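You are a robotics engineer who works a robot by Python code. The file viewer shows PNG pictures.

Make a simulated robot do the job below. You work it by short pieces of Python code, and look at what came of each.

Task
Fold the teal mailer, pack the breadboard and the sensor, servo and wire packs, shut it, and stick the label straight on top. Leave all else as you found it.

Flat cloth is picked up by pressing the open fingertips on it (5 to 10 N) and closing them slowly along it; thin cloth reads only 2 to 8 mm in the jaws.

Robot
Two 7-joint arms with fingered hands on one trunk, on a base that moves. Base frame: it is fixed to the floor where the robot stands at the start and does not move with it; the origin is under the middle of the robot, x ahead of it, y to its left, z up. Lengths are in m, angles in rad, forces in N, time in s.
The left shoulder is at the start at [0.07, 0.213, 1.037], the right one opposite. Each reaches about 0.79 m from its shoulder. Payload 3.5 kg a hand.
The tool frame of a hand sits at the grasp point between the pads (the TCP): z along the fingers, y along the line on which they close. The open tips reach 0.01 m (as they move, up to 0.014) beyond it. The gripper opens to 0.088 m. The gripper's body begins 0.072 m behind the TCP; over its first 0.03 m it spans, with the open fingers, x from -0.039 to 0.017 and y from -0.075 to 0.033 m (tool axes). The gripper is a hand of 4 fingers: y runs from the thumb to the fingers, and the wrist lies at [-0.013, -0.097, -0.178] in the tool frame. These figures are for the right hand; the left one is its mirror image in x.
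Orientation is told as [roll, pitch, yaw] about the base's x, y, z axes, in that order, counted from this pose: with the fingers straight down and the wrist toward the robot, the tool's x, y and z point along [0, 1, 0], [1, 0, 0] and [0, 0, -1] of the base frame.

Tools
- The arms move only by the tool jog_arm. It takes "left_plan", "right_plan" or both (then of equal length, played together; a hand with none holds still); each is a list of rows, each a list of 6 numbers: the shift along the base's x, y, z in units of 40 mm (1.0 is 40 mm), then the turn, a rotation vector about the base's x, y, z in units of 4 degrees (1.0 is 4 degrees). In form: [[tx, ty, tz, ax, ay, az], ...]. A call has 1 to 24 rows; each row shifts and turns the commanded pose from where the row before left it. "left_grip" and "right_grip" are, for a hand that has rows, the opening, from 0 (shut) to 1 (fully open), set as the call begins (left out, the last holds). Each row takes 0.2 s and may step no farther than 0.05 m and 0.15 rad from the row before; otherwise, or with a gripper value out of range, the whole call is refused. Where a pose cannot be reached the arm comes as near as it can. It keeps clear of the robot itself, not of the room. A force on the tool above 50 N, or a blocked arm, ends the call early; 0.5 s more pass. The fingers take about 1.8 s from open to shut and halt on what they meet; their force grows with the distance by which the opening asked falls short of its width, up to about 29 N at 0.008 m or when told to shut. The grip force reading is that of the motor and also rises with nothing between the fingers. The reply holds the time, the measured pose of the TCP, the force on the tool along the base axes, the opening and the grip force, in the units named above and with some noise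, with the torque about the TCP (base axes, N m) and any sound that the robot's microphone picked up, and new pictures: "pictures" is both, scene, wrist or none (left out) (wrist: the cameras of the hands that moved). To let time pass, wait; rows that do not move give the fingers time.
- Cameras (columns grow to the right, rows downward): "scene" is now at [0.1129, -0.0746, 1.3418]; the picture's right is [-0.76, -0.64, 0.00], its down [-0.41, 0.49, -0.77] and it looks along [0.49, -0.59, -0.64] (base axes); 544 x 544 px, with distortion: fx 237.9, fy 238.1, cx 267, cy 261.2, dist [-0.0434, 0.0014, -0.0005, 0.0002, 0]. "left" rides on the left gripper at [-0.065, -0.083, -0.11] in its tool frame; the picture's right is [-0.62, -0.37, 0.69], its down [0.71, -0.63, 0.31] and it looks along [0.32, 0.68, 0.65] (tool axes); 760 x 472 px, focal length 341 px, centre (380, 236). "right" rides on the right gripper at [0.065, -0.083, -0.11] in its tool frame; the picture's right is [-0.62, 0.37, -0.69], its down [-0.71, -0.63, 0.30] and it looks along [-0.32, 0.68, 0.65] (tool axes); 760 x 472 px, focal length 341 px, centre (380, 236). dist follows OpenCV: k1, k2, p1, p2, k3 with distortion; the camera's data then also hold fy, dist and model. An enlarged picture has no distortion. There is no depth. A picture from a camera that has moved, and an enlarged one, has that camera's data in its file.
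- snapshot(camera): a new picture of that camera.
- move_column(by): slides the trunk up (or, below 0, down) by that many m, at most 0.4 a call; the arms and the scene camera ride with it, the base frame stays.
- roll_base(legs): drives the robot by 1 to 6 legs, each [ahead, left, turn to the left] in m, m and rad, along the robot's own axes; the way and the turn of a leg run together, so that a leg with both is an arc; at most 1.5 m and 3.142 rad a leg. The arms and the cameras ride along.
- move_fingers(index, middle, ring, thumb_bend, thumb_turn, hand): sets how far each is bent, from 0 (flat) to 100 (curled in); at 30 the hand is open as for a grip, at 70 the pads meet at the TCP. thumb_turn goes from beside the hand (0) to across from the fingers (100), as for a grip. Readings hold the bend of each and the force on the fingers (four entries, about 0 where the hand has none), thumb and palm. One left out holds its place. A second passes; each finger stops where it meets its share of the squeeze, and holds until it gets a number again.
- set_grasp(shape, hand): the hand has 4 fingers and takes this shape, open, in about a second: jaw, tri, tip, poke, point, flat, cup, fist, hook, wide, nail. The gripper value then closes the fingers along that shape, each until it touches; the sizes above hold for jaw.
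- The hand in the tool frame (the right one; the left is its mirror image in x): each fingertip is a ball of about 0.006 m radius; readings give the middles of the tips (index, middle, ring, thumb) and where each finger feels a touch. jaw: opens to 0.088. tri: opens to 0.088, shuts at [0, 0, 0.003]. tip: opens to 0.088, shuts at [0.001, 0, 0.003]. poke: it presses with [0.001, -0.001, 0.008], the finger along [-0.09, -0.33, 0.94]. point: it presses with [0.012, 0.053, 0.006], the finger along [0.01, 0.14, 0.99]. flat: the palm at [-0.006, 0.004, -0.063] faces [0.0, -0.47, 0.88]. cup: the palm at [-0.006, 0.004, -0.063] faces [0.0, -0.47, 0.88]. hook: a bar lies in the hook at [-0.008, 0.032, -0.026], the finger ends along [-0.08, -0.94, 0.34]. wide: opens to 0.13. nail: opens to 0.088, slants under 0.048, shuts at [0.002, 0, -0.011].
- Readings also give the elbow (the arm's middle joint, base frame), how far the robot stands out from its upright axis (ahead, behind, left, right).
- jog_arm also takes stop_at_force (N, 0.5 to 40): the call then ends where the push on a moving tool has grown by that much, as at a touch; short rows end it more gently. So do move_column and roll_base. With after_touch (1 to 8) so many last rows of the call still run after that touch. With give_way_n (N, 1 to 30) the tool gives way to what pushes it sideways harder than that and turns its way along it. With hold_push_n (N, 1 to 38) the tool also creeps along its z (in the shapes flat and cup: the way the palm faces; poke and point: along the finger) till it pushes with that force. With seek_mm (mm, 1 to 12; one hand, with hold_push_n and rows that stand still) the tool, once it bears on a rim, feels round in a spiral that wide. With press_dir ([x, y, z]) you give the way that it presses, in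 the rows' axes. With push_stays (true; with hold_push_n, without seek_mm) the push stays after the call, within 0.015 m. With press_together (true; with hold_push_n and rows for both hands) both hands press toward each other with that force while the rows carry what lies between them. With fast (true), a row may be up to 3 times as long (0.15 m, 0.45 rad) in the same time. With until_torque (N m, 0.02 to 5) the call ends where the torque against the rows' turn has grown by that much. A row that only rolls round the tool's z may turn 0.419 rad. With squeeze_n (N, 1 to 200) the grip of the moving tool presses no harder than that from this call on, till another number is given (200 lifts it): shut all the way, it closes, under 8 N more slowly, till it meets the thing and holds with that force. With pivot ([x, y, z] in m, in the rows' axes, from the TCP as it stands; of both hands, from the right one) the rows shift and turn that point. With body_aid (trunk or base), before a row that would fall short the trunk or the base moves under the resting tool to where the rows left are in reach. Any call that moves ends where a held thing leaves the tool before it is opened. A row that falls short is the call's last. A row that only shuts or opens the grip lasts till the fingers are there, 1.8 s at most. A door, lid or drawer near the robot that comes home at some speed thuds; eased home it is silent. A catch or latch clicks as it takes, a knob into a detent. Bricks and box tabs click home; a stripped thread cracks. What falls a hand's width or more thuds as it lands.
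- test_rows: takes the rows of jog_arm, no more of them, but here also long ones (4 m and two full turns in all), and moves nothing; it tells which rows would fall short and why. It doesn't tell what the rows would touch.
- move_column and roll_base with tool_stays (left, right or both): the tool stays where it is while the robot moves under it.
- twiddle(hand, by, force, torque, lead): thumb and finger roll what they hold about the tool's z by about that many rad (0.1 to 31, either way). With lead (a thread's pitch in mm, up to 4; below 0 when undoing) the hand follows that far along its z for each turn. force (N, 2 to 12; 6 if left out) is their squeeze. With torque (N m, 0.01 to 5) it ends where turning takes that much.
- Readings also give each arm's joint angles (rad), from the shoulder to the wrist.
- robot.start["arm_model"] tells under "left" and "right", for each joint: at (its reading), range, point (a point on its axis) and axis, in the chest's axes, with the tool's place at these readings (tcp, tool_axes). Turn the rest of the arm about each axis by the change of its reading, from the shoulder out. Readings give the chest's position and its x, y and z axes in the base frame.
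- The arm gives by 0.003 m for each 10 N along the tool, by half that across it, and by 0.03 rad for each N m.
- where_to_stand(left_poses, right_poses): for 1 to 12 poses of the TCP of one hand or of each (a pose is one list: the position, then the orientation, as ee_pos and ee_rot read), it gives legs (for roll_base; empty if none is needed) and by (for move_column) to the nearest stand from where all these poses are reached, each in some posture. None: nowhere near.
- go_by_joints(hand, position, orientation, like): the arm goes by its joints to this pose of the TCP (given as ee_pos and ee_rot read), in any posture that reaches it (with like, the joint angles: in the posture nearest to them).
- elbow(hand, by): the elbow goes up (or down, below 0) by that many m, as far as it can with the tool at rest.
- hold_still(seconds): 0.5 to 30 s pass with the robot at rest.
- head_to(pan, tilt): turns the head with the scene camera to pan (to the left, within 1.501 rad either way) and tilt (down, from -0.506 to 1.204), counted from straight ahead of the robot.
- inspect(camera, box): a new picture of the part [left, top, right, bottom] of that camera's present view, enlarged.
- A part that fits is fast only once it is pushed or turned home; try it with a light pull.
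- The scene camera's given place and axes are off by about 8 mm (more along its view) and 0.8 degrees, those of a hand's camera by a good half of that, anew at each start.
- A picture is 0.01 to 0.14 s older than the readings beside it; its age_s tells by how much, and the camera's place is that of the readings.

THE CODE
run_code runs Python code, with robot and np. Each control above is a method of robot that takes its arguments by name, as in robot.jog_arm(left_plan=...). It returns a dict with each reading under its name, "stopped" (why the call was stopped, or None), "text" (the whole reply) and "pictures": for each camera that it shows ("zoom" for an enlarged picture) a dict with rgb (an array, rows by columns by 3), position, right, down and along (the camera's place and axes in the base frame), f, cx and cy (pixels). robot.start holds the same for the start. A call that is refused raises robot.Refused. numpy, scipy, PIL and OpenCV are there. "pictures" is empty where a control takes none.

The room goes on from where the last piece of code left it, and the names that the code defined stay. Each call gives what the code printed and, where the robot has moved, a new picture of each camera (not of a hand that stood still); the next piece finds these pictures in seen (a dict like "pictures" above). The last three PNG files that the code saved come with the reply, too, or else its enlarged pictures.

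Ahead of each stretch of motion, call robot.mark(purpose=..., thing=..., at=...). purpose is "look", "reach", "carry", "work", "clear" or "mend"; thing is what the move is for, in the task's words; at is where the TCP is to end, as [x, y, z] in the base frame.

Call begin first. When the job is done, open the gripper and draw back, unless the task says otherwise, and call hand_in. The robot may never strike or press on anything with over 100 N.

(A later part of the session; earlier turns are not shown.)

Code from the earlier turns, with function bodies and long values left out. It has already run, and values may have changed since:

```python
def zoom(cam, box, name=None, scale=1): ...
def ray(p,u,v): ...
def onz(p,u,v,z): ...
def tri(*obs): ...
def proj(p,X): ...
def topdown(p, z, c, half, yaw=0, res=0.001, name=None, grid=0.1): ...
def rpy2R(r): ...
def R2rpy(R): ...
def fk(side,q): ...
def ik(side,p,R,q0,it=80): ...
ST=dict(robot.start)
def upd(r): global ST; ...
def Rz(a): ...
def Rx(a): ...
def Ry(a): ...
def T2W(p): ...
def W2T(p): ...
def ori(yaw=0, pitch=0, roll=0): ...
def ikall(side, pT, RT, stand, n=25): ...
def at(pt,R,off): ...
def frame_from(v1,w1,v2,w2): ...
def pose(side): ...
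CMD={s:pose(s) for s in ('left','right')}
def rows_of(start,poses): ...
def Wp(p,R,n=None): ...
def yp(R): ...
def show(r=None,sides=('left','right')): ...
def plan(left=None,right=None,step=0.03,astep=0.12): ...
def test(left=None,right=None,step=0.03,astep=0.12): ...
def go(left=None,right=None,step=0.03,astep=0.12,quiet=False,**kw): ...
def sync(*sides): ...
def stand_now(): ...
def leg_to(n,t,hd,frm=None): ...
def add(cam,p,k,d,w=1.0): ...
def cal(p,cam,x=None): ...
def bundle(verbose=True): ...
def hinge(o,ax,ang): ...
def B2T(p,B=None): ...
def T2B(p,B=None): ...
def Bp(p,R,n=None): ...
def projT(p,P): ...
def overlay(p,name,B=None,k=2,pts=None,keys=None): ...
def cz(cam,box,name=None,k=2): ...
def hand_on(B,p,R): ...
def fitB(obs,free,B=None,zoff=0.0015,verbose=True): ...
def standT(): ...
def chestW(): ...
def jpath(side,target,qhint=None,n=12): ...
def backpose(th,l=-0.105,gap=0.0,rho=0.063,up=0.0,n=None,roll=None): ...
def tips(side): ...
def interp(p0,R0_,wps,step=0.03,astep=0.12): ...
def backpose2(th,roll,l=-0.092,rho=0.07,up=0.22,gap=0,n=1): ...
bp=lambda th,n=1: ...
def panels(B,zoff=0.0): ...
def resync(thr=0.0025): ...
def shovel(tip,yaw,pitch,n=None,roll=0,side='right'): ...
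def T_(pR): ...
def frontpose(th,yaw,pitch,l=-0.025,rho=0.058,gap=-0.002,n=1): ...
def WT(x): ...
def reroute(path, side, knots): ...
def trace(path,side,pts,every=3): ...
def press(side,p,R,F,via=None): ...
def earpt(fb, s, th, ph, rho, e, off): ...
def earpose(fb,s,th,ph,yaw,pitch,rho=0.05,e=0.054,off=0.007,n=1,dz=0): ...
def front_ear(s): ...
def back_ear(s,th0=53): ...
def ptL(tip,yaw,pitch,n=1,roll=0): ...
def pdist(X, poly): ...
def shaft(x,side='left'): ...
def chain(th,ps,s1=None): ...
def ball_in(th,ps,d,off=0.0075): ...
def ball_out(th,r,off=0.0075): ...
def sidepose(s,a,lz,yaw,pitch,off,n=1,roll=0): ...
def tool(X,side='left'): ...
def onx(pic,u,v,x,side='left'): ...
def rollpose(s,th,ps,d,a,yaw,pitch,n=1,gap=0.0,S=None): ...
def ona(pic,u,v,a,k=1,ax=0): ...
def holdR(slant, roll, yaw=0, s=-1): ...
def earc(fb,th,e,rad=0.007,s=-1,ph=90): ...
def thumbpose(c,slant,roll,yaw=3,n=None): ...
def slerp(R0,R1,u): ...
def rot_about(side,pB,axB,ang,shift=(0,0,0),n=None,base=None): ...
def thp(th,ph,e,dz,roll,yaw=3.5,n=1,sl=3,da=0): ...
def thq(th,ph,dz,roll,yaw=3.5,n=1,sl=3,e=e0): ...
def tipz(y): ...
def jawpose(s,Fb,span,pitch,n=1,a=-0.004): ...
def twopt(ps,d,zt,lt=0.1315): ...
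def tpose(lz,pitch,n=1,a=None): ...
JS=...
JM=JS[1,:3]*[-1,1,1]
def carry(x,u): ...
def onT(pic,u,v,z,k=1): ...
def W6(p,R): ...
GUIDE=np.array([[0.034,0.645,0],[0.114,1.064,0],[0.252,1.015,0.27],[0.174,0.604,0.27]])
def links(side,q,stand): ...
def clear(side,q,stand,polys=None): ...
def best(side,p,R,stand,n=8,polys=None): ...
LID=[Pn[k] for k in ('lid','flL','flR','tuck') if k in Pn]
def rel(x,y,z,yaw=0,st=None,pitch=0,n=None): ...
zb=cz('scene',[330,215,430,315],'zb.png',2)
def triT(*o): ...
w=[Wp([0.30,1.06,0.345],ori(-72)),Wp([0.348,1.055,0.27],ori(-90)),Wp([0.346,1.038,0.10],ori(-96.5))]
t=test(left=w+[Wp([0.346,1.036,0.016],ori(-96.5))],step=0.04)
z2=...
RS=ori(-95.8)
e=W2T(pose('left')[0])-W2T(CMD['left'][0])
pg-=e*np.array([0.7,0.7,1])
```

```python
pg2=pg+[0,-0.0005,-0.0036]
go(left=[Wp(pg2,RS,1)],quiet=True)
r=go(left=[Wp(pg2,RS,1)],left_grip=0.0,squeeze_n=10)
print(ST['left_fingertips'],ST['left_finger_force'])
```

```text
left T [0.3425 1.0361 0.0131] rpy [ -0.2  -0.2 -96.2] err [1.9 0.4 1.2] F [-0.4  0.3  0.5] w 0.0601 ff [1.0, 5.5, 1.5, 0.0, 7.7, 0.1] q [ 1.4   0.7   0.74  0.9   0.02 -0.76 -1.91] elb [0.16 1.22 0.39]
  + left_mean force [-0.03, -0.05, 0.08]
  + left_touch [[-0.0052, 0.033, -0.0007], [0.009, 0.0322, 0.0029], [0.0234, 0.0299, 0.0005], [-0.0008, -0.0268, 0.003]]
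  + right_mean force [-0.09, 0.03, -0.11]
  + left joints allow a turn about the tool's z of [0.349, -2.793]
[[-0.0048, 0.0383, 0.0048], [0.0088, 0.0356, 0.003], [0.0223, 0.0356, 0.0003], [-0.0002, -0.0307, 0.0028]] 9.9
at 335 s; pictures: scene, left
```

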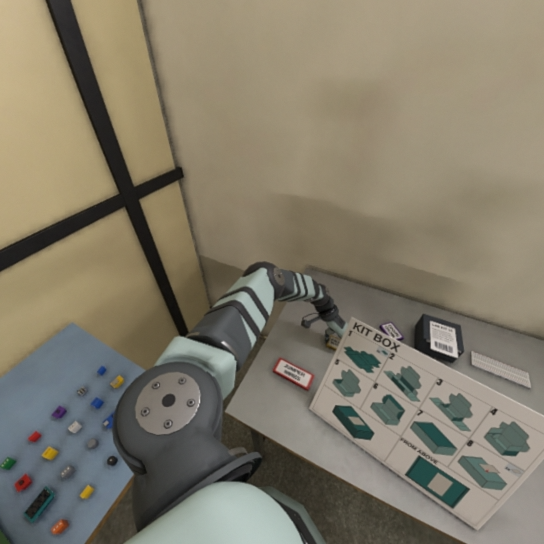

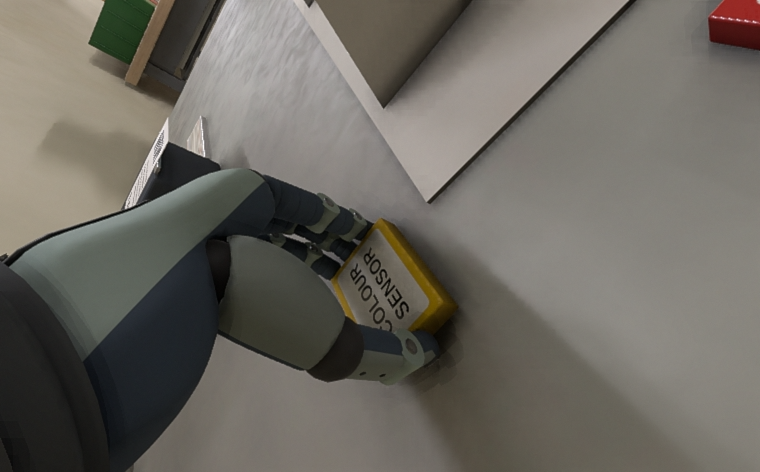

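```python
robot.mark(purpose='carry',thing='sensor pack',at=list(map(float,T2W(B2T([-0.04,0.05,0.016])))))
go(left=[Wp(pg2+[0,0,0.03],RS,3),Wp([0.345,1.05,0.27],ori(-96)),Wp([0.29,1.06,0.35],ori(-96)),Wp([0.20,0.99,0.36],ori(-98))],step=0.04)
print(ST['left_touch'])
zl=cz('left',[280,170,520,400],'z2.png',1.5)
for st in [(-0.24,t,h,0.45) for t in (0.38,0.46,0.54) for h in (25,35,45)]:
    print(st,best('right',[0.484,0.529,0.012],ori(-4),st,5,LID+[GUIDE])[-1:])
for st in [(n,t,h,0.45) for n in (-0.3,-0.36) for t in (0.2,0.3) for h in (0,12)]:
    print(st,best('right',B2T([0.018,0,0.016]),ori(6),st,5)[-1:],best('left',B2T([-0.04,0.05,0.016]),ori(-84),st,5)[-1:])
```

```text
left T [0.2028 0.9881 0.3582] rpy [ -0.1  -0.3 -98. ] err [ 2.8 -1.9 -1.8] F [ 0.7 -0.3 -0.9] w 0.0601 ff [0.4, 5.3, 1.9, 0.1, 7.7, 0.1] q [ 2.57  0.97  0.75  1.93  0.71 -0.65 -1.59] elb [0.09 1.32 0.59]
  + left_touch [[-0.0048, 0.0319, 0.0003], [0.009, 0.0316, 0.0034], [0.0231, 0.0312, -0.0005], [-0.0004, -0.0288, 0.0036]]
  + left joints allow a turn about the tool's z of [2.443, -3.316]
[[-0.0048, 0.0319, 0.0003], [0.009, 0.0316, 0.0034], [0.0231, 0.0312, -0.0005], [-0.0004, -0.0288, 0.0036]]
(-0.24, 0.38, 25, 0.45) []
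(-0.24, 0.38, 35, 0.45) [(np.float64(0.081), 0.34, 0.39, [0.16, 0.4, 0.34])]
(-0.24, 0.38, 45, 0.45) [(np.float64(0.011), 0.65, 0.72, [0.22, 0.34, 0.33])]
(-0.24, 0.46, 25, 0.45) [(np.float64(0.095), 0.31, 0.42, [0.15, 0.43, 0.35])]
(-0.24, 0.46, 35, 0.45) [(np.float64(0.124), 0.68, 0.83, [0.21, 0.43, 0.4])]
(-0.24, 0.46, 45, 0.45) [(np.float64(0.106), 0.86, 1.05, [0.25, 0.4, 0.41])]
(-0.24, 0.54, 25, 0.45) [(np.float64(0.064), 0.66, 0.7, [0.18, 0.39, 0.34])]
(-0.24, 0.54, 35, 0.45) [(np.float64(0.106), 0.64, 1.09, [0.21, 0.51, 0.43])]
(-0.24, 0.54, 45, 0.45) [(np.float64(0.14), 1.12, 1.25, [0.25, 0.47, 0.44])]
(-0.3, 0.2, 0, 0.45) [(np.float64(0.382), 0.58, 1.75, [0.06, -0.04, 0.4])] [(np.float64(0.185), 0.64, 1.76, [0.06, 0.47, 0.44])]
(-0.3, 0.2, 12, 0.45) [] [(np.float64(0.201), 0.38, 1.57, [0.01, 0.47, 0.44])]
(-0.3, 0.3, 0, 0.45) [] [(np.float64(0.177), 0.33, 1.59, [0.06, 0.48, 0.44])]
(-0.3, 0.3, 12, 0.45) [(np.float64(0.382), 0.46, 2.06, [-0.06, -0.11, 0.3])] [(np.float64(0.184), 0.14, 1.38, [0.01, 0.49, 0.42])]
(-0.36, 0.2, 0, 0.45) [(np.float64(0.382), 0.58, 1.56, [-0.1, -0.1, 0.24])] [(np.float64(0.212), 0.58, 1.53, [0.0, 0.45, 0.44])]
(-0.36, 0.2, 12, 0.45) [(np.float64(0.382), 0.74, 1.73, [0.03, -0.05, 0.39])] [(np.float64(0.207), 0.54, 1.24, [-0.07, 0.5, 0.35])]
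(-0.36, 0.3, 0, 0.45) [(np.float64(0.382), 0.63, 1.7, [-0.0, 0.03, 0.46])] [(np.float64(0.166), 0.52, 1.32, [-0.01, 0.52, 0.37])]
(-0.36, 0.3, 12, 0.45) [(np.float64(0.382), 0.65, 1.86, [-0.06, -0.08, 0.33])] []
at 338 s; pictures: scene, left, z2.png
```

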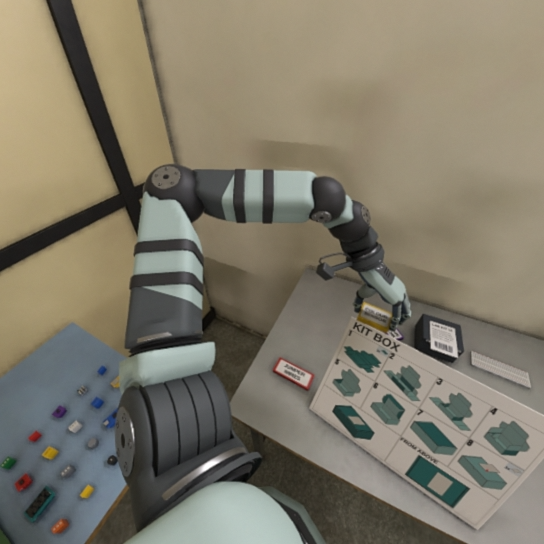

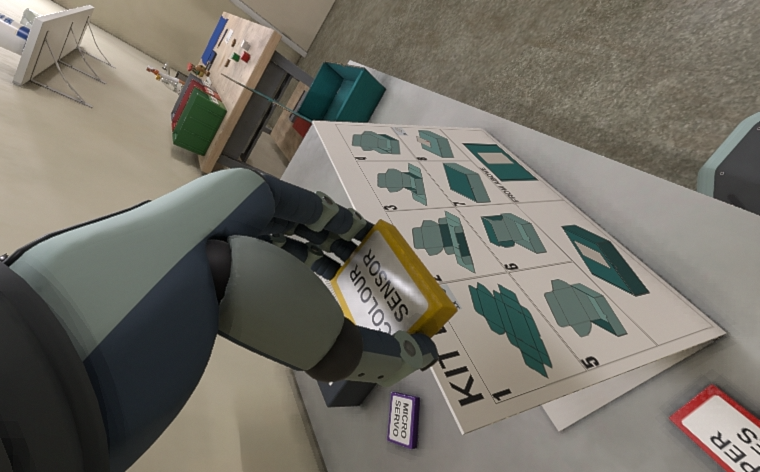

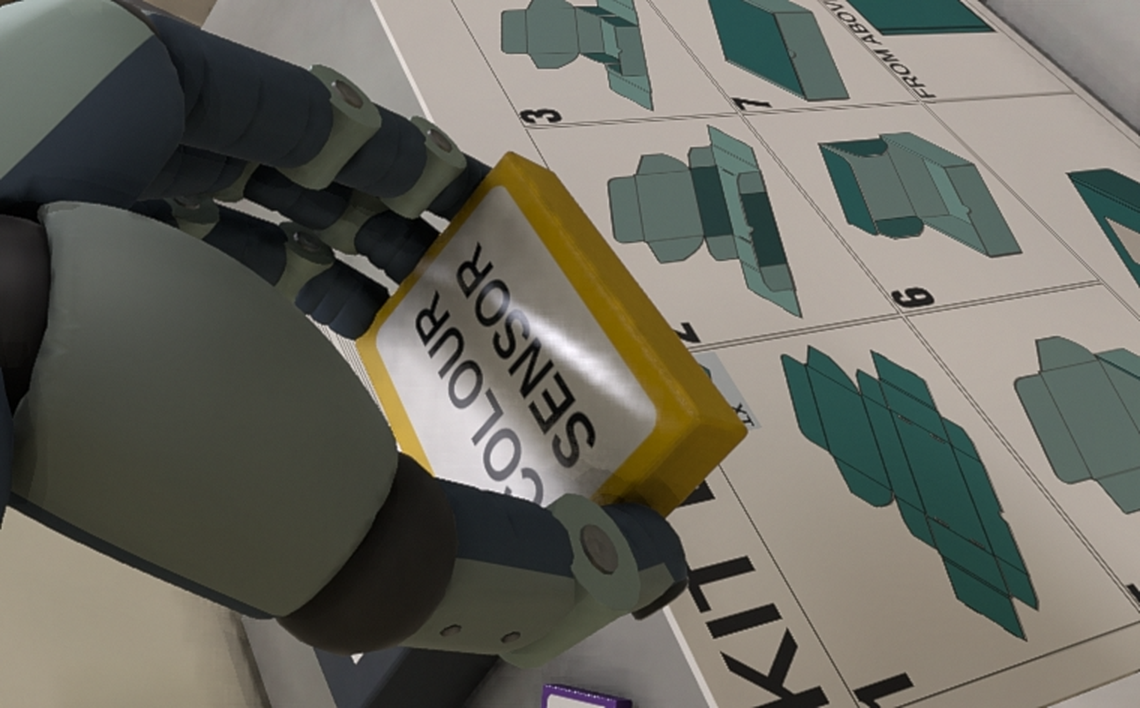

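```python
zs=cz('left',[360,375,450,465],'zs.png',1.5)
SB=(-0.24,0.54,42)
robot.mark(purpose='reach',thing='breadboard',at=list(map(float,T2W([0.484,0.529,0.011]))))
r=upd(robot.roll_base(legs=[leg_to(*SB)]));sync();show(r);print(standT())
RB=ori(-4.2)
w=[Wp([0.40,0.55,0.34],ori(12)),Wp([0.47,0.53,0.24],ori(0)),Wp([0.482,0.529,0.10],RB)]
t=test(right=w+[Wp([0.484,0.529,0.011],RB)],step=0.04)
```

```text
left T [-0.0503  1.0071  0.3587] rpy [ -0.3  -0.3 -26. ] err [0. 0. 0.] F [0.8 0.2 0.1] w 0.0601 ff [0.4, 5.4, 1.9, 0.0, 7.6, 0.1] q [ 2.57  0.97  0.75  1.93  0.71 -0.65 -1.59] elb [-0.4   1.    0.59]
right T [0.2069 0.6645 0.3606] rpy [-0.1 -0.1 43.4] err [0. 0. 0.] F [0.3 0.6 0.4] w 0.086 ff [0.0, 0.0, 0.0, 0.0, 0.0, 0.0] q [ 2.96  0.77  0.61  2.47  0.94 -0.04 -0.12] elb [0.14 0.34 0.66]
  + left_touch [[-0.0048, 0.0324, 0.0011], [0.0079, 0.0323, 0.0032], [0.0228, 0.0309, -0.0002], [0.0, -0.0287, 0.0029]]
  + cut short leg 1
(np.float64(-0.23241985309855068), np.float64(0.5508137421730013), np.float64(43.47774849792916), np.float64(0.4471999999999999))
TEST {'right': 17} every row is in reach
right fingertips at the last pose, as now bent (base frame): [[0.856, -0.642, 0.787], [0.85, -0.655, 0.785], [0.845, -0.668, 0.789], [0.763, -0.607, 0.788]]
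at 342 s; pictures: scene, right, left, zs.png
```

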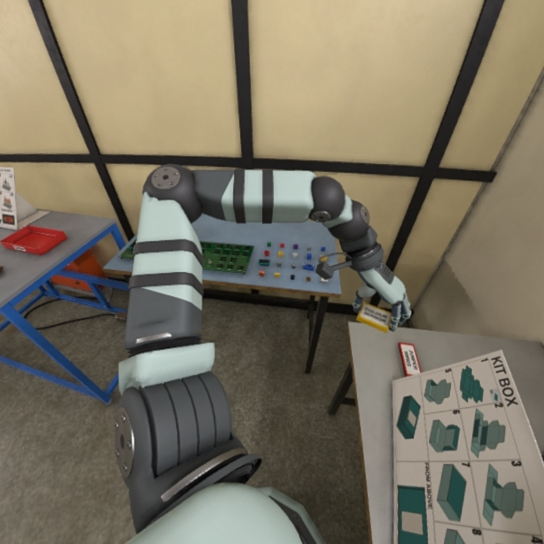

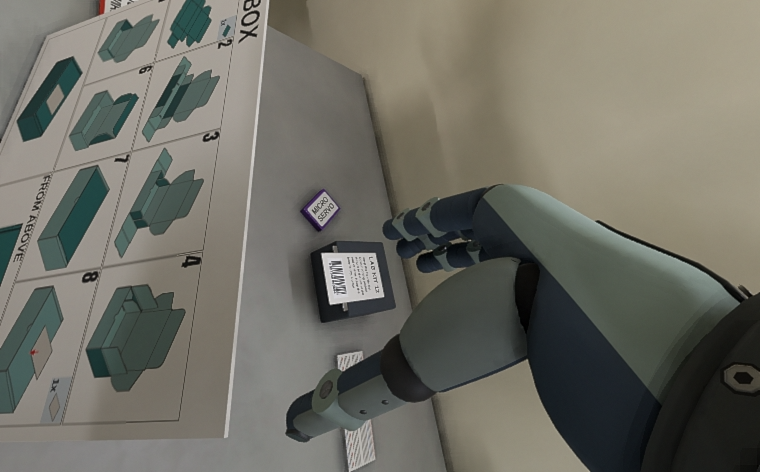

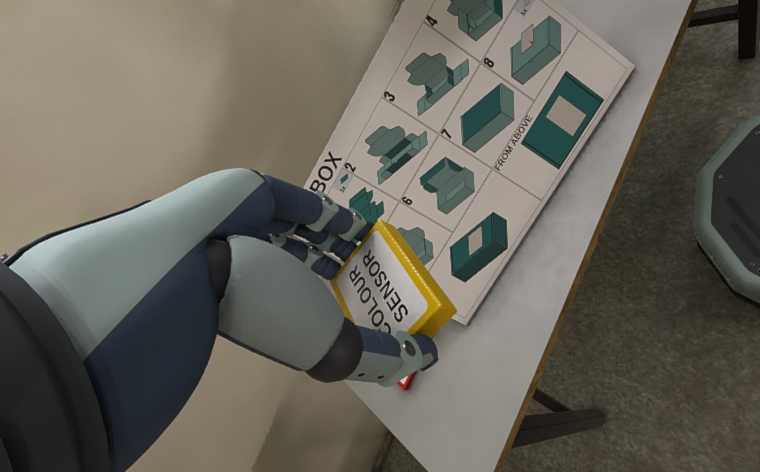

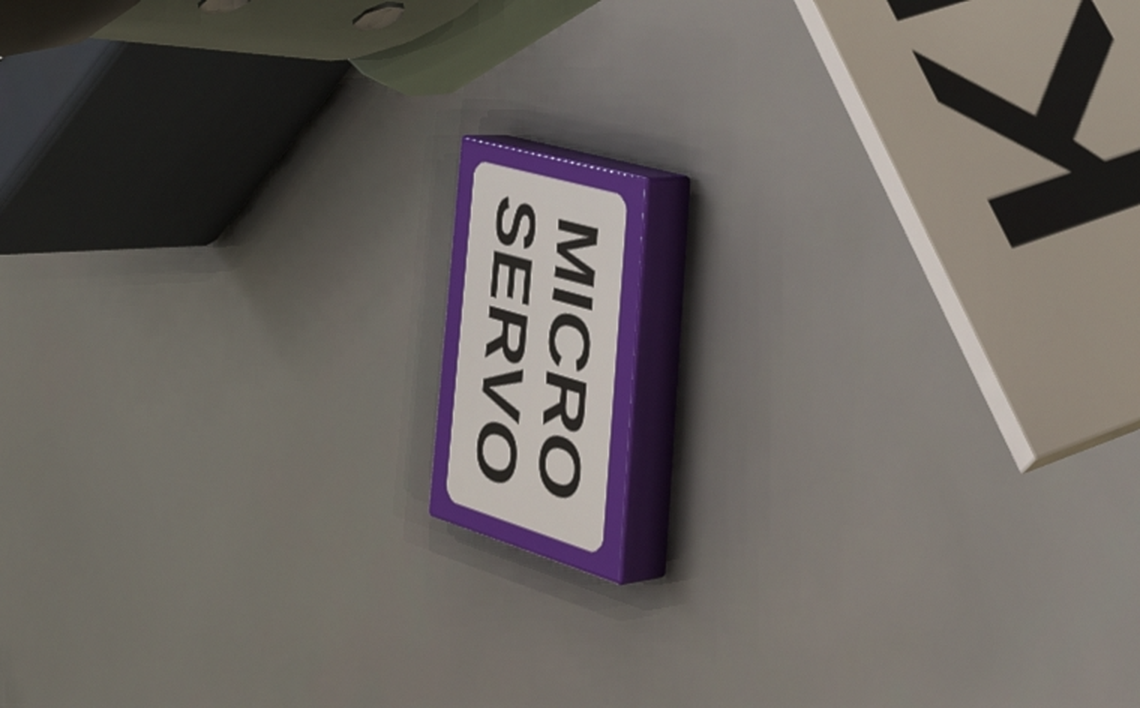

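```python
print(r['text']);print(r['stopped'],r.get('heard'))
print(leg_to(*SB,frm=(-0.2902,1.0225,-28.89)))
zlab=cz('right',[290,180,410,330],'z1.png',1.5)
zbb=cz('right',[290,340,420,472],'z2.png',1.5)
```

```text
time_s: 341.9
left_ee_pos: [0.4662, 0.0044, 1.1382]
left_ee_rot: [-0.006, -0.006, -0.798]
left_contact_force: [0.8, -0.1, 0.1]
left_moment: [0.0, -0.01, -0.02]
left_width: 0.0601
left_finger_force: 10.2
left_shape: jaw
left_bend: [39.0, 43.0, 44.0, 47.0, 100.0]
left_finger forces: [0.4, 5.4, 1.9, 0.0, 7.6, 0.1]
left_fingertips: [[-0.0048, 0.0383, 0.0048], [0.0092, 0.0352, 0.0026], [0.0232, 0.0345, -0.0002], [0.0006, -0.0322, 0.0029]]
left_touch: [[-0.0048, 0.0324, 0.0011], [0.0079, 0.0323, 0.0032], [0.0228, 0.0309, -0.0002], [0.0, -0.0287, 0.0029]]
left_joint angles: [2.571, 0.97, 0.75, 1.932, 0.707, -0.653, -1.588]
left_elbow: [0.1322, 0.1177, 1.3659]
right_ee_pos: [0.5928, -0.4048, 1.1401]
right_ee_rot: [-0.002, -0.002, 0.414]
right_contact_force: [0.5, 0.5, 0.4]
right_moment: [0.02, -0.01, -0.05]
right_width: 0.086
right_finger_force: 0.1
right_shape: jaw
right_bend: [31.0, 30.0, 30.0, 33.0, 98.0]
right_finger forces: [0.0, 0.0, 0.0, 0.0, 0.0, 0.0]
right_fingertips: [[0.0052, 0.0493, 0.0023], [-0.0087, 0.0487, 0.0044], [-0.023, 0.0494, 0.0004], [0.0, -0.0504, 0.0007]]
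right_joint angles: [2.964, 0.77, 0.606, 2.466, 0.937, -0.042, -0.12]
right_elbow: [0.4215, -0.6851, 1.4445]
trunk travel left (down, up): [-0.791, 0.049]
robot x, y, heading: [0.1394, -0.3652, 0.415]
stands out: [0.499, 0.265, 0.524, 0.48]
chest position: [0.1409, -0.3638, 1.2267]
chest axes: [[0.9166, 0.3997, -0.0023], [-0.3997, 0.9166, -0.001], [0.0017, 0.0018, 1.0]]
head pan, tilt: [0.949, 0.702]
cut short: leg 1
None None
[-0.005556588065598852, -0.5174561510845704, 1.2372639067387803]
at 342 s; pictures: z1.png, z2.png
```

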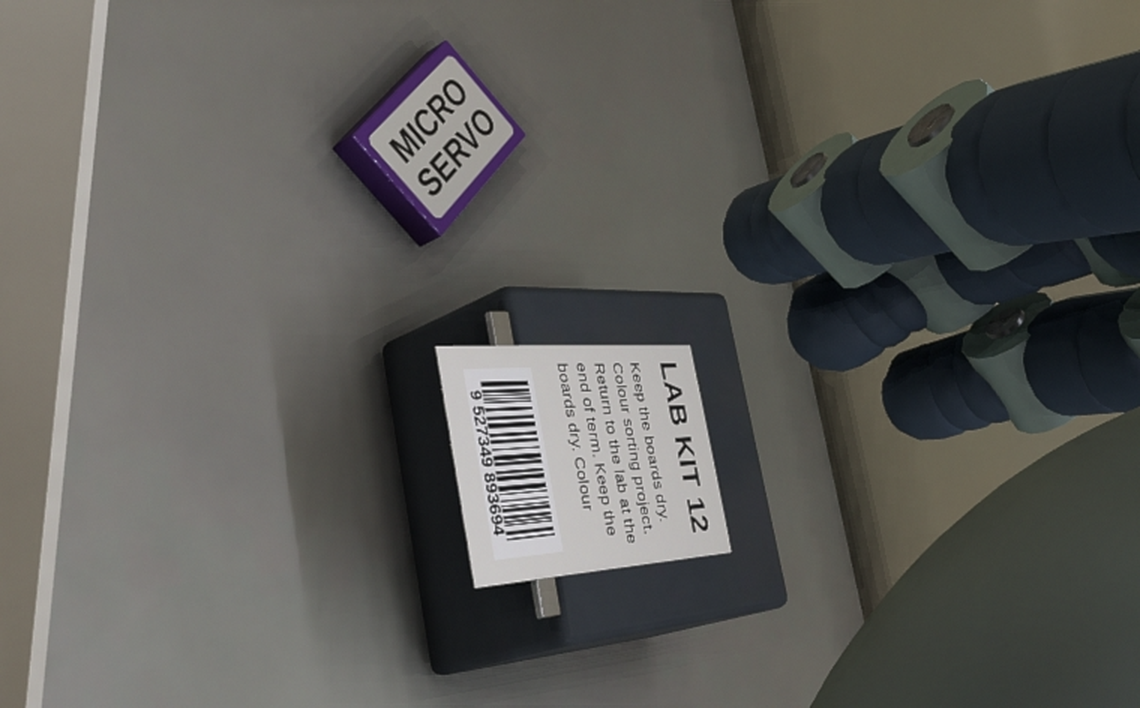

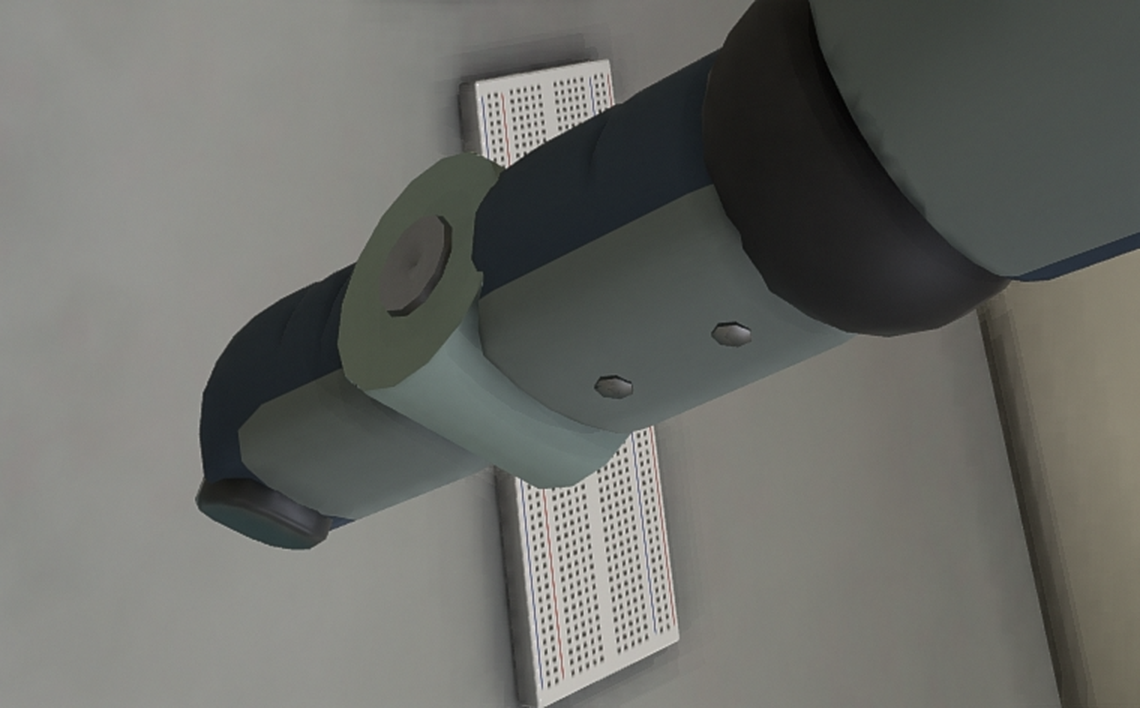

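```python
pr=cal(seen['right'],'right');pl=cal(seen['left'],'left')
print('guide top R',onT(pr,226,437,0.27),'bottom R',onT(pl,635,66,0),'bottom L',onT(pl,467,324,0))
C=np.array([onT(zbb,u,v,0.0095,1.5) for u,v in ((473,81),(608,59),(679,640),(539,707))]);print(np.round(C,4),C.mean(0),np.degrees(np.arctan2(*(C[1]+C[0]-C[2]-C[3])[[1,0]]))-90)
for z in (0.07,0.073,0.076): print(z,np.round([onT(zlab,u,v,z,1.5) for u,v in ((436,347),(474,588),(731,552),(690,345))],4).tolist())
for a,b in zip(((436,347),(474,588),(731,552),(690,345)),((186,329),(311,419),(496,342),(368,258))): print(triT((zlab,1.5)+a,(zb,2)+b))
for a,b in zip(((349,138),(445,41),(525,134),(440,236)),((646,178),(621,584),(430,515),(464,137))): print('servo',triT((zlab,1.5)+a,(zs,1.5)+b))
print(onT(zlab,334,149,0,1.5),onT(zlab,421,246,0,1.5),onT(zs,690,178,0,1.5),onT(zs,666,574,0,1.5))
```

```text
guide top R [0.179  0.6106 0.27  ] bottom R [0.0365 0.6342 0.    ] bottom L [0.1161 1.0496 0.    ]
[[0.4608 0.6126 0.0095]
 [0.5159 0.608  0.0095]
 [0.5039 0.4429 0.0095]
 [0.4496 0.4476 0.0095]] [0.4825 0.5278 0.0095] -4.00910251408412
0.07 [[0.4153, 0.7663, 0.07], [0.4152, 0.689, 0.07], [0.5325, 0.6895, 0.07], [0.5324, 0.7673, 0.07]]
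0.073 [[0.4129, 0.7655, 0.073], [0.4129, 0.6887, 0.073], [0.5293, 0.6892, 0.073], [0.5292, 0.7665, 0.073]]
0.076 [[0.4106, 0.7646, 0.076], [0.4105, 0.6885, 0.076], [0.5261, 0.689, 0.076], [0.526, 0.7656, 0.076]]
(array([0.4096, 0.7643, 0.0772]), array([0., 0.]))
(array([0.4099, 0.6883, 0.0771]), array([0.0002, 0.0002]))
(array([0.5232, 0.6888, 0.0784]), array([0.0003, 0.0003]))
(array([0.5232, 0.765 , 0.0783]), array([0.0002, 0.0002]))
servo (array([0.4353, 0.8622, 0.0113]), array([0.001, 0.001]))
servo (array([0.4874, 0.909 , 0.0109]), array([0.0016, 0.0016]))
servo (array([0.5202, 0.8725, 0.0113]), array([0.0019, 0.0019]))
servo (array([0.4686, 0.826 , 0.0113]), array([0.0018, 0.0018]))
[0.4373 0.8623 0.    ] [0.4702 0.8259 0.    ] [0.4326 0.8639 0.    ] [0.4832 0.9103 0.    ]
at 342 s; pictures: none, as the robot has not moved
```

```python
RB=ori(-4.1)
pb=at([0.4825,0.5278,0],RB,[-0.004,0.001,0])
w=[Wp([0.40,0.55,0.34],ori(12)),Wp([0.47,0.53,0.24],ori(0)),Wp(pb+[0,0,0.08],RB),Wp(pb+[0,0,0.035],RB,3)]
go(right=w,step=0.04)
print(clear('right',ST['right_joint angles'],standT(),LID+[GUIDE]))
zbb=cz('right',[0,100,560,472],'z2.png',1.5)
```

```text
right T [0.4832 0.5308 0.0325] rpy [-0.1  0.1 -4. ] err [ 1.4 -1.1 -2.5] F [-0.6  0.7 -0.5] w 0.086 ff [0.0, 0.1, 0.0, 0.0, 0.0, 0.1] q [ 1.71  0.89  0.48  1.36  0.49  0.37 -0.2 ] elb [0.26 0.42 0.45]
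  + left_touch [None, [0.0086, 0.0321, 0.003], [0.0231, 0.0308, 0.0001], [-0.0004, -0.0276, 0.0027]]
  + right joints allow a turn about the tool's z of [0.873, -1.571]
0.15423139385323725
at 346 s; pictures: scene, right, z2.png
```

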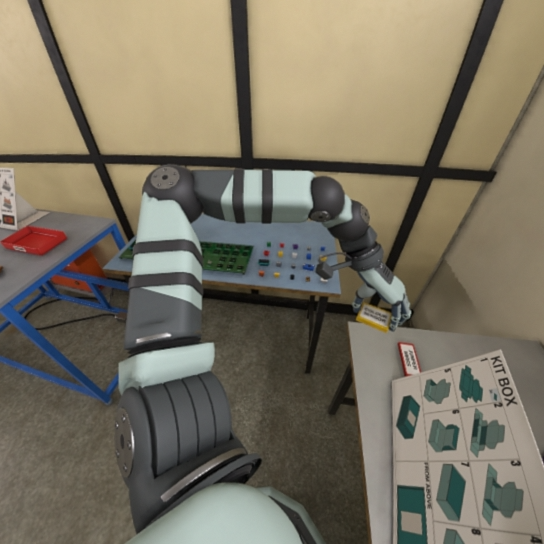

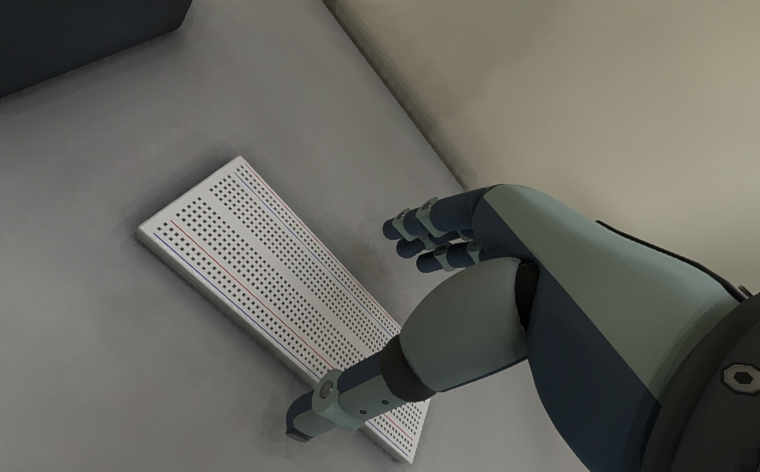

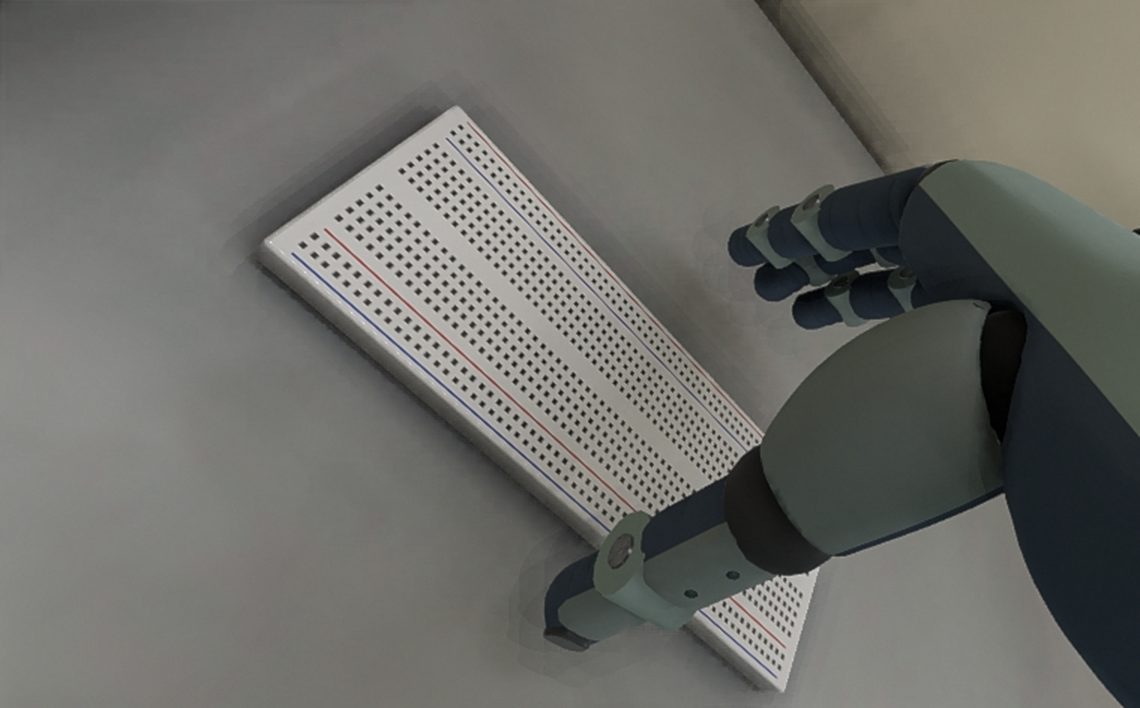

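```python
for z in (0.0095,):
    C=np.array([onT(zbb,u,v,z,1.5) for u,v in ((262,243),(458,104),(784,689))]);c=(C[1]+C[2])/2;print(np.round(C,4),c,np.linalg.norm(C[1]-C[0]),np.linalg.norm(C[2]-C[0]))
pb=at(c,RB,[-0.003,0.0005,0]);pb[2]=0.0108
e=W2T(pose('right')[0])-W2T(CMD['right'][0]);pb-=e*np.array([0.8,0.8,0.8]);print(pb)
go(right=[Wp(pb+[0,0,0.004],RB,2),Wp(pb,RB,2)],right_grip=0.85)
r=go(right=[Wp(pb,RB,1)],right_grip=0.0,squeeze_n=14)
print(ST['right_fingertips'],ST['right_finger_force'])
```

```text
[[0.4564 0.6138 0.0095]
 [0.5118 0.6097 0.0095]
 [0.4453 0.4487 0.0095]] [0.4785 0.5292 0.0095] 0.055506760871584716 0.1654070626723347
[0.4771 0.5331 0.0128]
right T [0.4784 0.5319 0.0133] rpy [-0.   0.1 -4. ] err [ 1.2 -1.2  0.5] F [ 0.  -0.1  0.5] w 0.0763 ff [0.1, 0.1, 0.0, 0.0, 0.1, 0.1] q [ 1.64  0.86  0.49  1.32  0.45  0.38 -0.18] elb [0.26 0.43 0.44]
  + left_touch [None, [0.0086, 0.0324, 0.0031], [0.0226, 0.0307, -0.0001], [-0.0004, -0.0273, 0.0033]]
  + right joints allow a turn about the tool's z of [0.873, -1.571]
right T [0.4782 0.5314 0.0134] rpy [-0.1  0.1 -4. ] err [ 1.1 -1.7  0.6] F [ 0.2 -0.7  1.5] w 0.0502 ff [7.2, 3.9, 1.6, 0.1, 12.7, 0.0] q [ 1.64  0.86  0.49  1.32  0.45  0.39 -0.18] elb [0.26 0.43 0.44]
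  + left_mean force [-0.1, -0.04, -0.01]
  + left_touch [None, [0.0091, 0.0322, 0.0035], [0.0236, 0.031, 0.0004], [0.0001, -0.0285, 0.0025]]
  + right_mean force [-0.04, 0.14, 0.02]
  + right_touch [[0.005, 0.0248, 0.0037], [-0.0096, 0.0249, 0.0031], [-0.0232, 0.0229, 0.0033], [0.0, -0.0303, 0.0027]]
  + right joints allow a turn about the tool's z of [0.873, -1.571]
[[0.0056, 0.0296, 0.0039], [-0.0093, 0.0286, 0.0034], [-0.0227, 0.0275, 0.0001], [0.0005, -0.0345, 0.0031]] 14.4
at 349 s; pictures: scene, right
```

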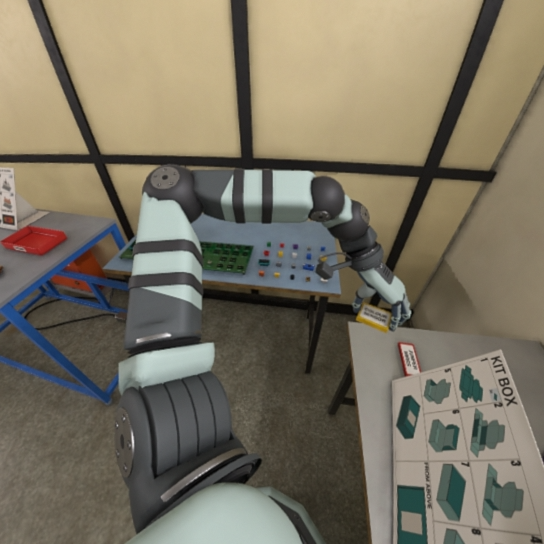

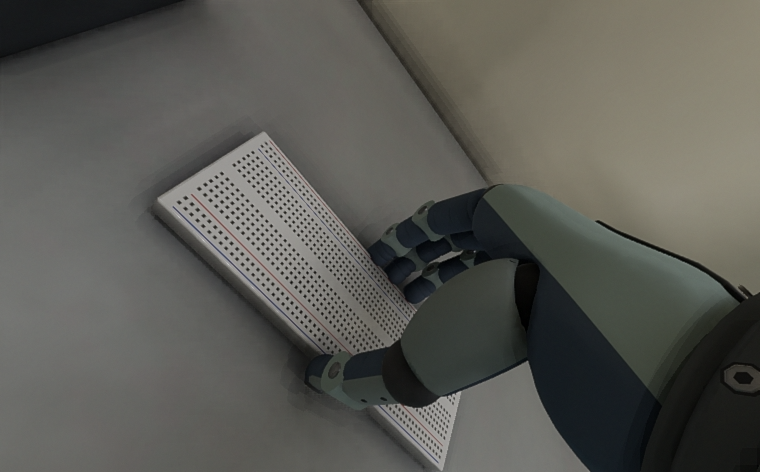

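```python
pb2=pb+[-0.001,0,-0.0035]
go(right=[Wp(pb,RB,2),Wp(pb2,RB,2)],right_grip=0.7,quiet=True)
r=go(right=[Wp(pb2,RB,1)],right_grip=0.0,squeeze_n=14)
print(ST['right_fingertips'],ST['right_finger_force'])
```

```text
right T [0.4771 0.5321 0.0114] rpy [-0.1 -0.2 -3.8] err [ 1.  -1.   2.1] F [1.4 0.1 2.9] w 0.0531 ff [2.0, 2.1, 0.5, 0.0, 1.8, 0.0] q [ 1.63  0.86  0.49  1.32  0.44  0.39 -0.17] elb [0.26 0.42 0.44]
  + left_mean force [0.17, 0.12, -0.37]
  + left_touch [None, [0.0089, 0.0316, 0.0024], [0.0233, 0.0304, -0.0004], [0.0003, -0.028, 0.0033]]
  + right_mean force [0.56, -0.64, 2.48]
  + right_touch [[0.0079, 0.0319, 0.009], [-0.0079, 0.0276, 0.0072], [-0.0232, 0.0235, 0.0006], [0.0002, -0.0305, 0.0036]]
  + right joints allow a turn about the tool's z of [0.873, -1.571]
[[0.0055, 0.0308, 0.0033], [-0.009, 0.0294, 0.0034], [-0.0227, 0.0289, -0.0001], [-0.0002, -0.0351, 0.0029]] 0.2
at 352 s; pictures: scene, right
```

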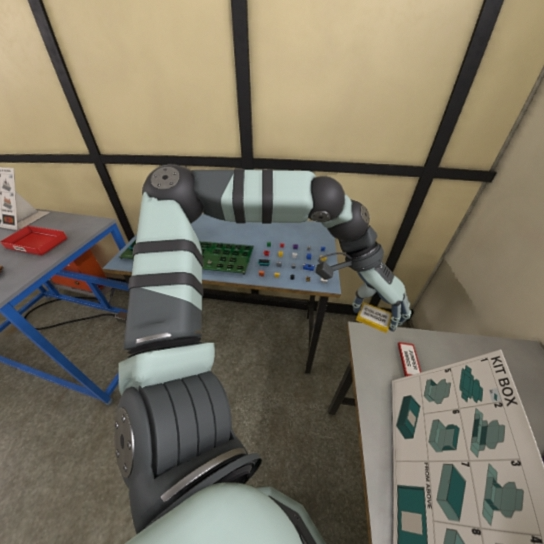

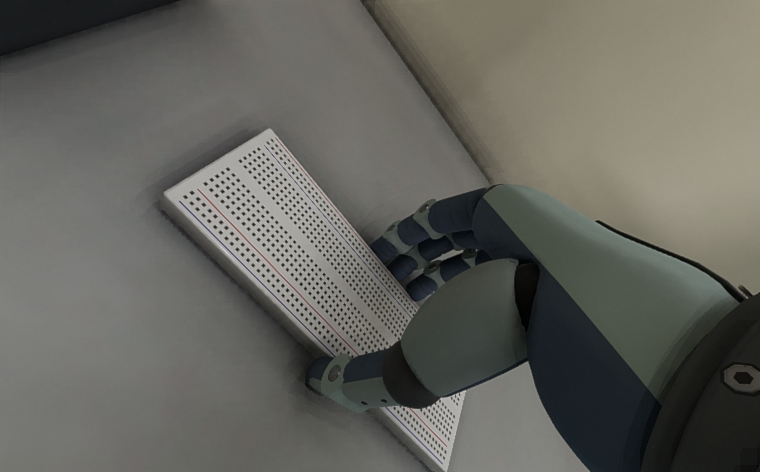

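```python
r=go(right=[Wp(pb2+[0,0,0.0005],RB,4)],right_grip=0.0)
print(ST['right_fingertips'],ST['right_finger_force'])
if ST['right_finger forces'][4]>8:
    robot.mark(purpose='carry',thing='breadboard',at=list(map(float,T2W(B2T([0.018,0,0.014])))))
    r=go(right=[Wp(pb2+[0,0,0.035],RB,3)])
    print(ST['right_fingertips'],ST['right_finger_force'])
```

```text
right T [0.4772 0.532  0.0114] rpy [-0.1 -0.2 -3.8] err [ 1.  -1.1  1.6] F [ 0.3 -0.1  4.3] w 0.0495 ff [8.3, 6.0, 1.8, 0.0, 13.7, 0.0] q [ 1.63  0.86  0.49  1.32  0.44  0.39 -0.17] elb [0.26 0.42 0.44]
  + left_touch [None, [0.0085, 0.0317, 0.0029], [0.023, 0.0311, 0.001], [0.0002, -0.0281, 0.0038]]
  + right_touch [[0.0064, 0.0271, 0.0044], [-0.0096, 0.0277, 0.0038], [-0.023, 0.0243, 0.0009], [-0.0007, -0.0285, 0.0033]]
  + right joints allow a turn about the tool's z of [0.873, -1.571]
[[0.005, 0.0299, 0.0038], [-0.009, 0.0294, 0.0034], [-0.0227, 0.0289, -0.0001], [0.0003, -0.0326, 0.0031]] 14.6
right T [0.4766 0.5331 0.0432] rpy [-0.2  0.  -4. ] err [ 0.5 -0.  -1.1] F [-0.5  0.2 -0.3] w 0.0491 ff [7.1, 4.4, 1.7, 0.0, 13.3, 0.0] q [ 1.76  0.92  0.49  1.42  0.53  0.4  -0.2 ] elb [0.25 0.41 0.46]
  + left_touch [None, [0.0093, 0.0316, 0.0027], [0.0232, 0.0313, 0.0002], [-0.0001, -0.0285, 0.0026]]
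  + right_touch [[0.005, 0.026, 0.0028], [-0.0087, 0.0258, 0.0025], [-0.0228, 0.025, 0.0009], [-0.0001, -0.0293, 0.0024]]
  + right joints allow a turn about the tool's z of [1.047, -1.745]
[[0.005, 0.0299, 0.0038], [-0.009, 0.0294, 0.0034], [-0.0227, 0.0289, -0.0001], [0.0003, -0.0326, 0.0031]] 13.7
at 354 s; pictures: scene, right
```

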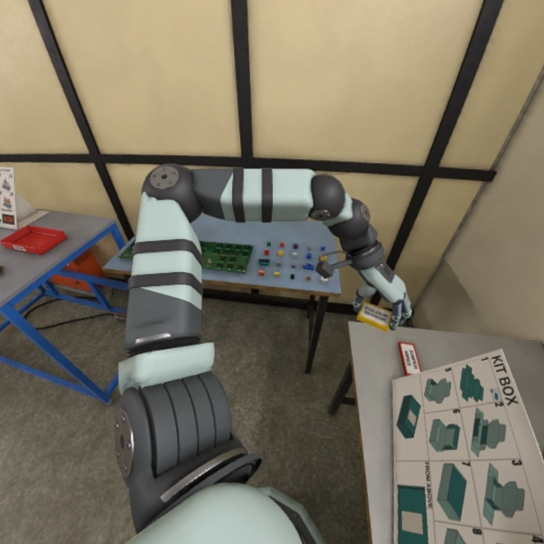

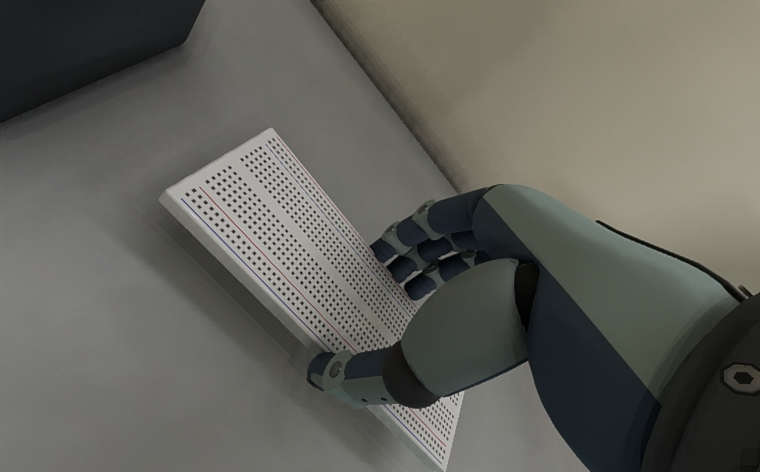

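```python
st=stand_now()
w=[Wp([0.465,0.54,0.2],ori(0)),Wp([0.42,0.57,0.32],ori(12)),rel(0.48,-0.27,0.37,-12)]
t=test(right=w,step=0.04)
if 'every row' in t['text']:
    r=go(right=w,step=0.04)
    if not r['stopped']:
        r=upd(robot.roll_base(legs=[leg_to(-0.38,0.19,8)]));sync();show(r);print(standT())
        r=upd(robot.head_to(pan=-0.1,tilt=1.0))
        zb2=cz('scene',[180,130,380,330],'z1.png',2);overlay(zb2,'z1.png')
```

```text
TEST {'right': 13} every row is in reach
right fingertips at the last pose, as now bent (base frame): [[0.717, -0.408, 1.144], [0.72, -0.422, 1.145], [0.721, -0.436, 1.148], [0.656, -0.426, 1.145]]
right T [0.2996 0.6855 0.3701] rpy [ 0.2  0.1 31.4] err [-1.1  2.2  0.1] F [-0.7 -0.6 -0.3] w 0.0499 ff [6.6, 4.2, 2.3, 0.0, 13.1, 0.0] q [ 2.68  0.81  0.76  2.1   1.13 -0.01 -0.23] elb [0.19 0.38 0.63]
  + left_touch [None, [0.0087, 0.0319, 0.0036], [0.0233, 0.0311, -0.0002], [0.0006, -0.0277, 0.0024]]
  + right_touch [[0.0046, 0.0256, 0.0037], [-0.009, 0.0263, 0.0032], [-0.0226, 0.0253, 0.0018], [-0.001, -0.0295, 0.0024]]
  + right joints allow a turn about the tool's z of [2.094, -4.189]
left T [0.0334 0.4594 0.3582] rpy [ -0.2  -0.2 -60.8] err [0. 0. 0.] F [-0.9  0.4 -0.3] w 0.0595 ff [0.2, 5.4, 2.0, 0.0, 7.4, 0.0] q [ 2.57  0.97  0.75  1.93  0.71 -0.65 -1.59] elb [-0.26  0.66  0.59]
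right T [ 0.1335 -0.0049  0.3698] rpy [ 0.2  0.2 -3.7] err [0. 0. 0.] F [-0.4  0.5 -1. ] w 0.0488 ff [6.9, 4.2, 2.1, 0.1, 13.3, 0.0] q [ 2.68  0.81  0.76  2.1   1.13 -0.01 -0.23] elb [-0.14 -0.19  0.63]
  + left_touch [None, [0.0091, 0.032, 0.0039], [0.0231, 0.031, 0.0004], [0.0004, -0.0283, 0.0024]]
  + right_touch [[0.0044, 0.026, 0.0031], [-0.009, 0.026, 0.0034], [-0.0231, 0.0258, 0.0019], [0.0003, -0.0287, 0.0037]]
(np.float64(-0.38040818301032225), np.float64(0.19224048018889217), np.float64(8.355435656409698), np.float64(0.44849999999999995))
at 362 s; pictures: scene, right, left, z1.png
```

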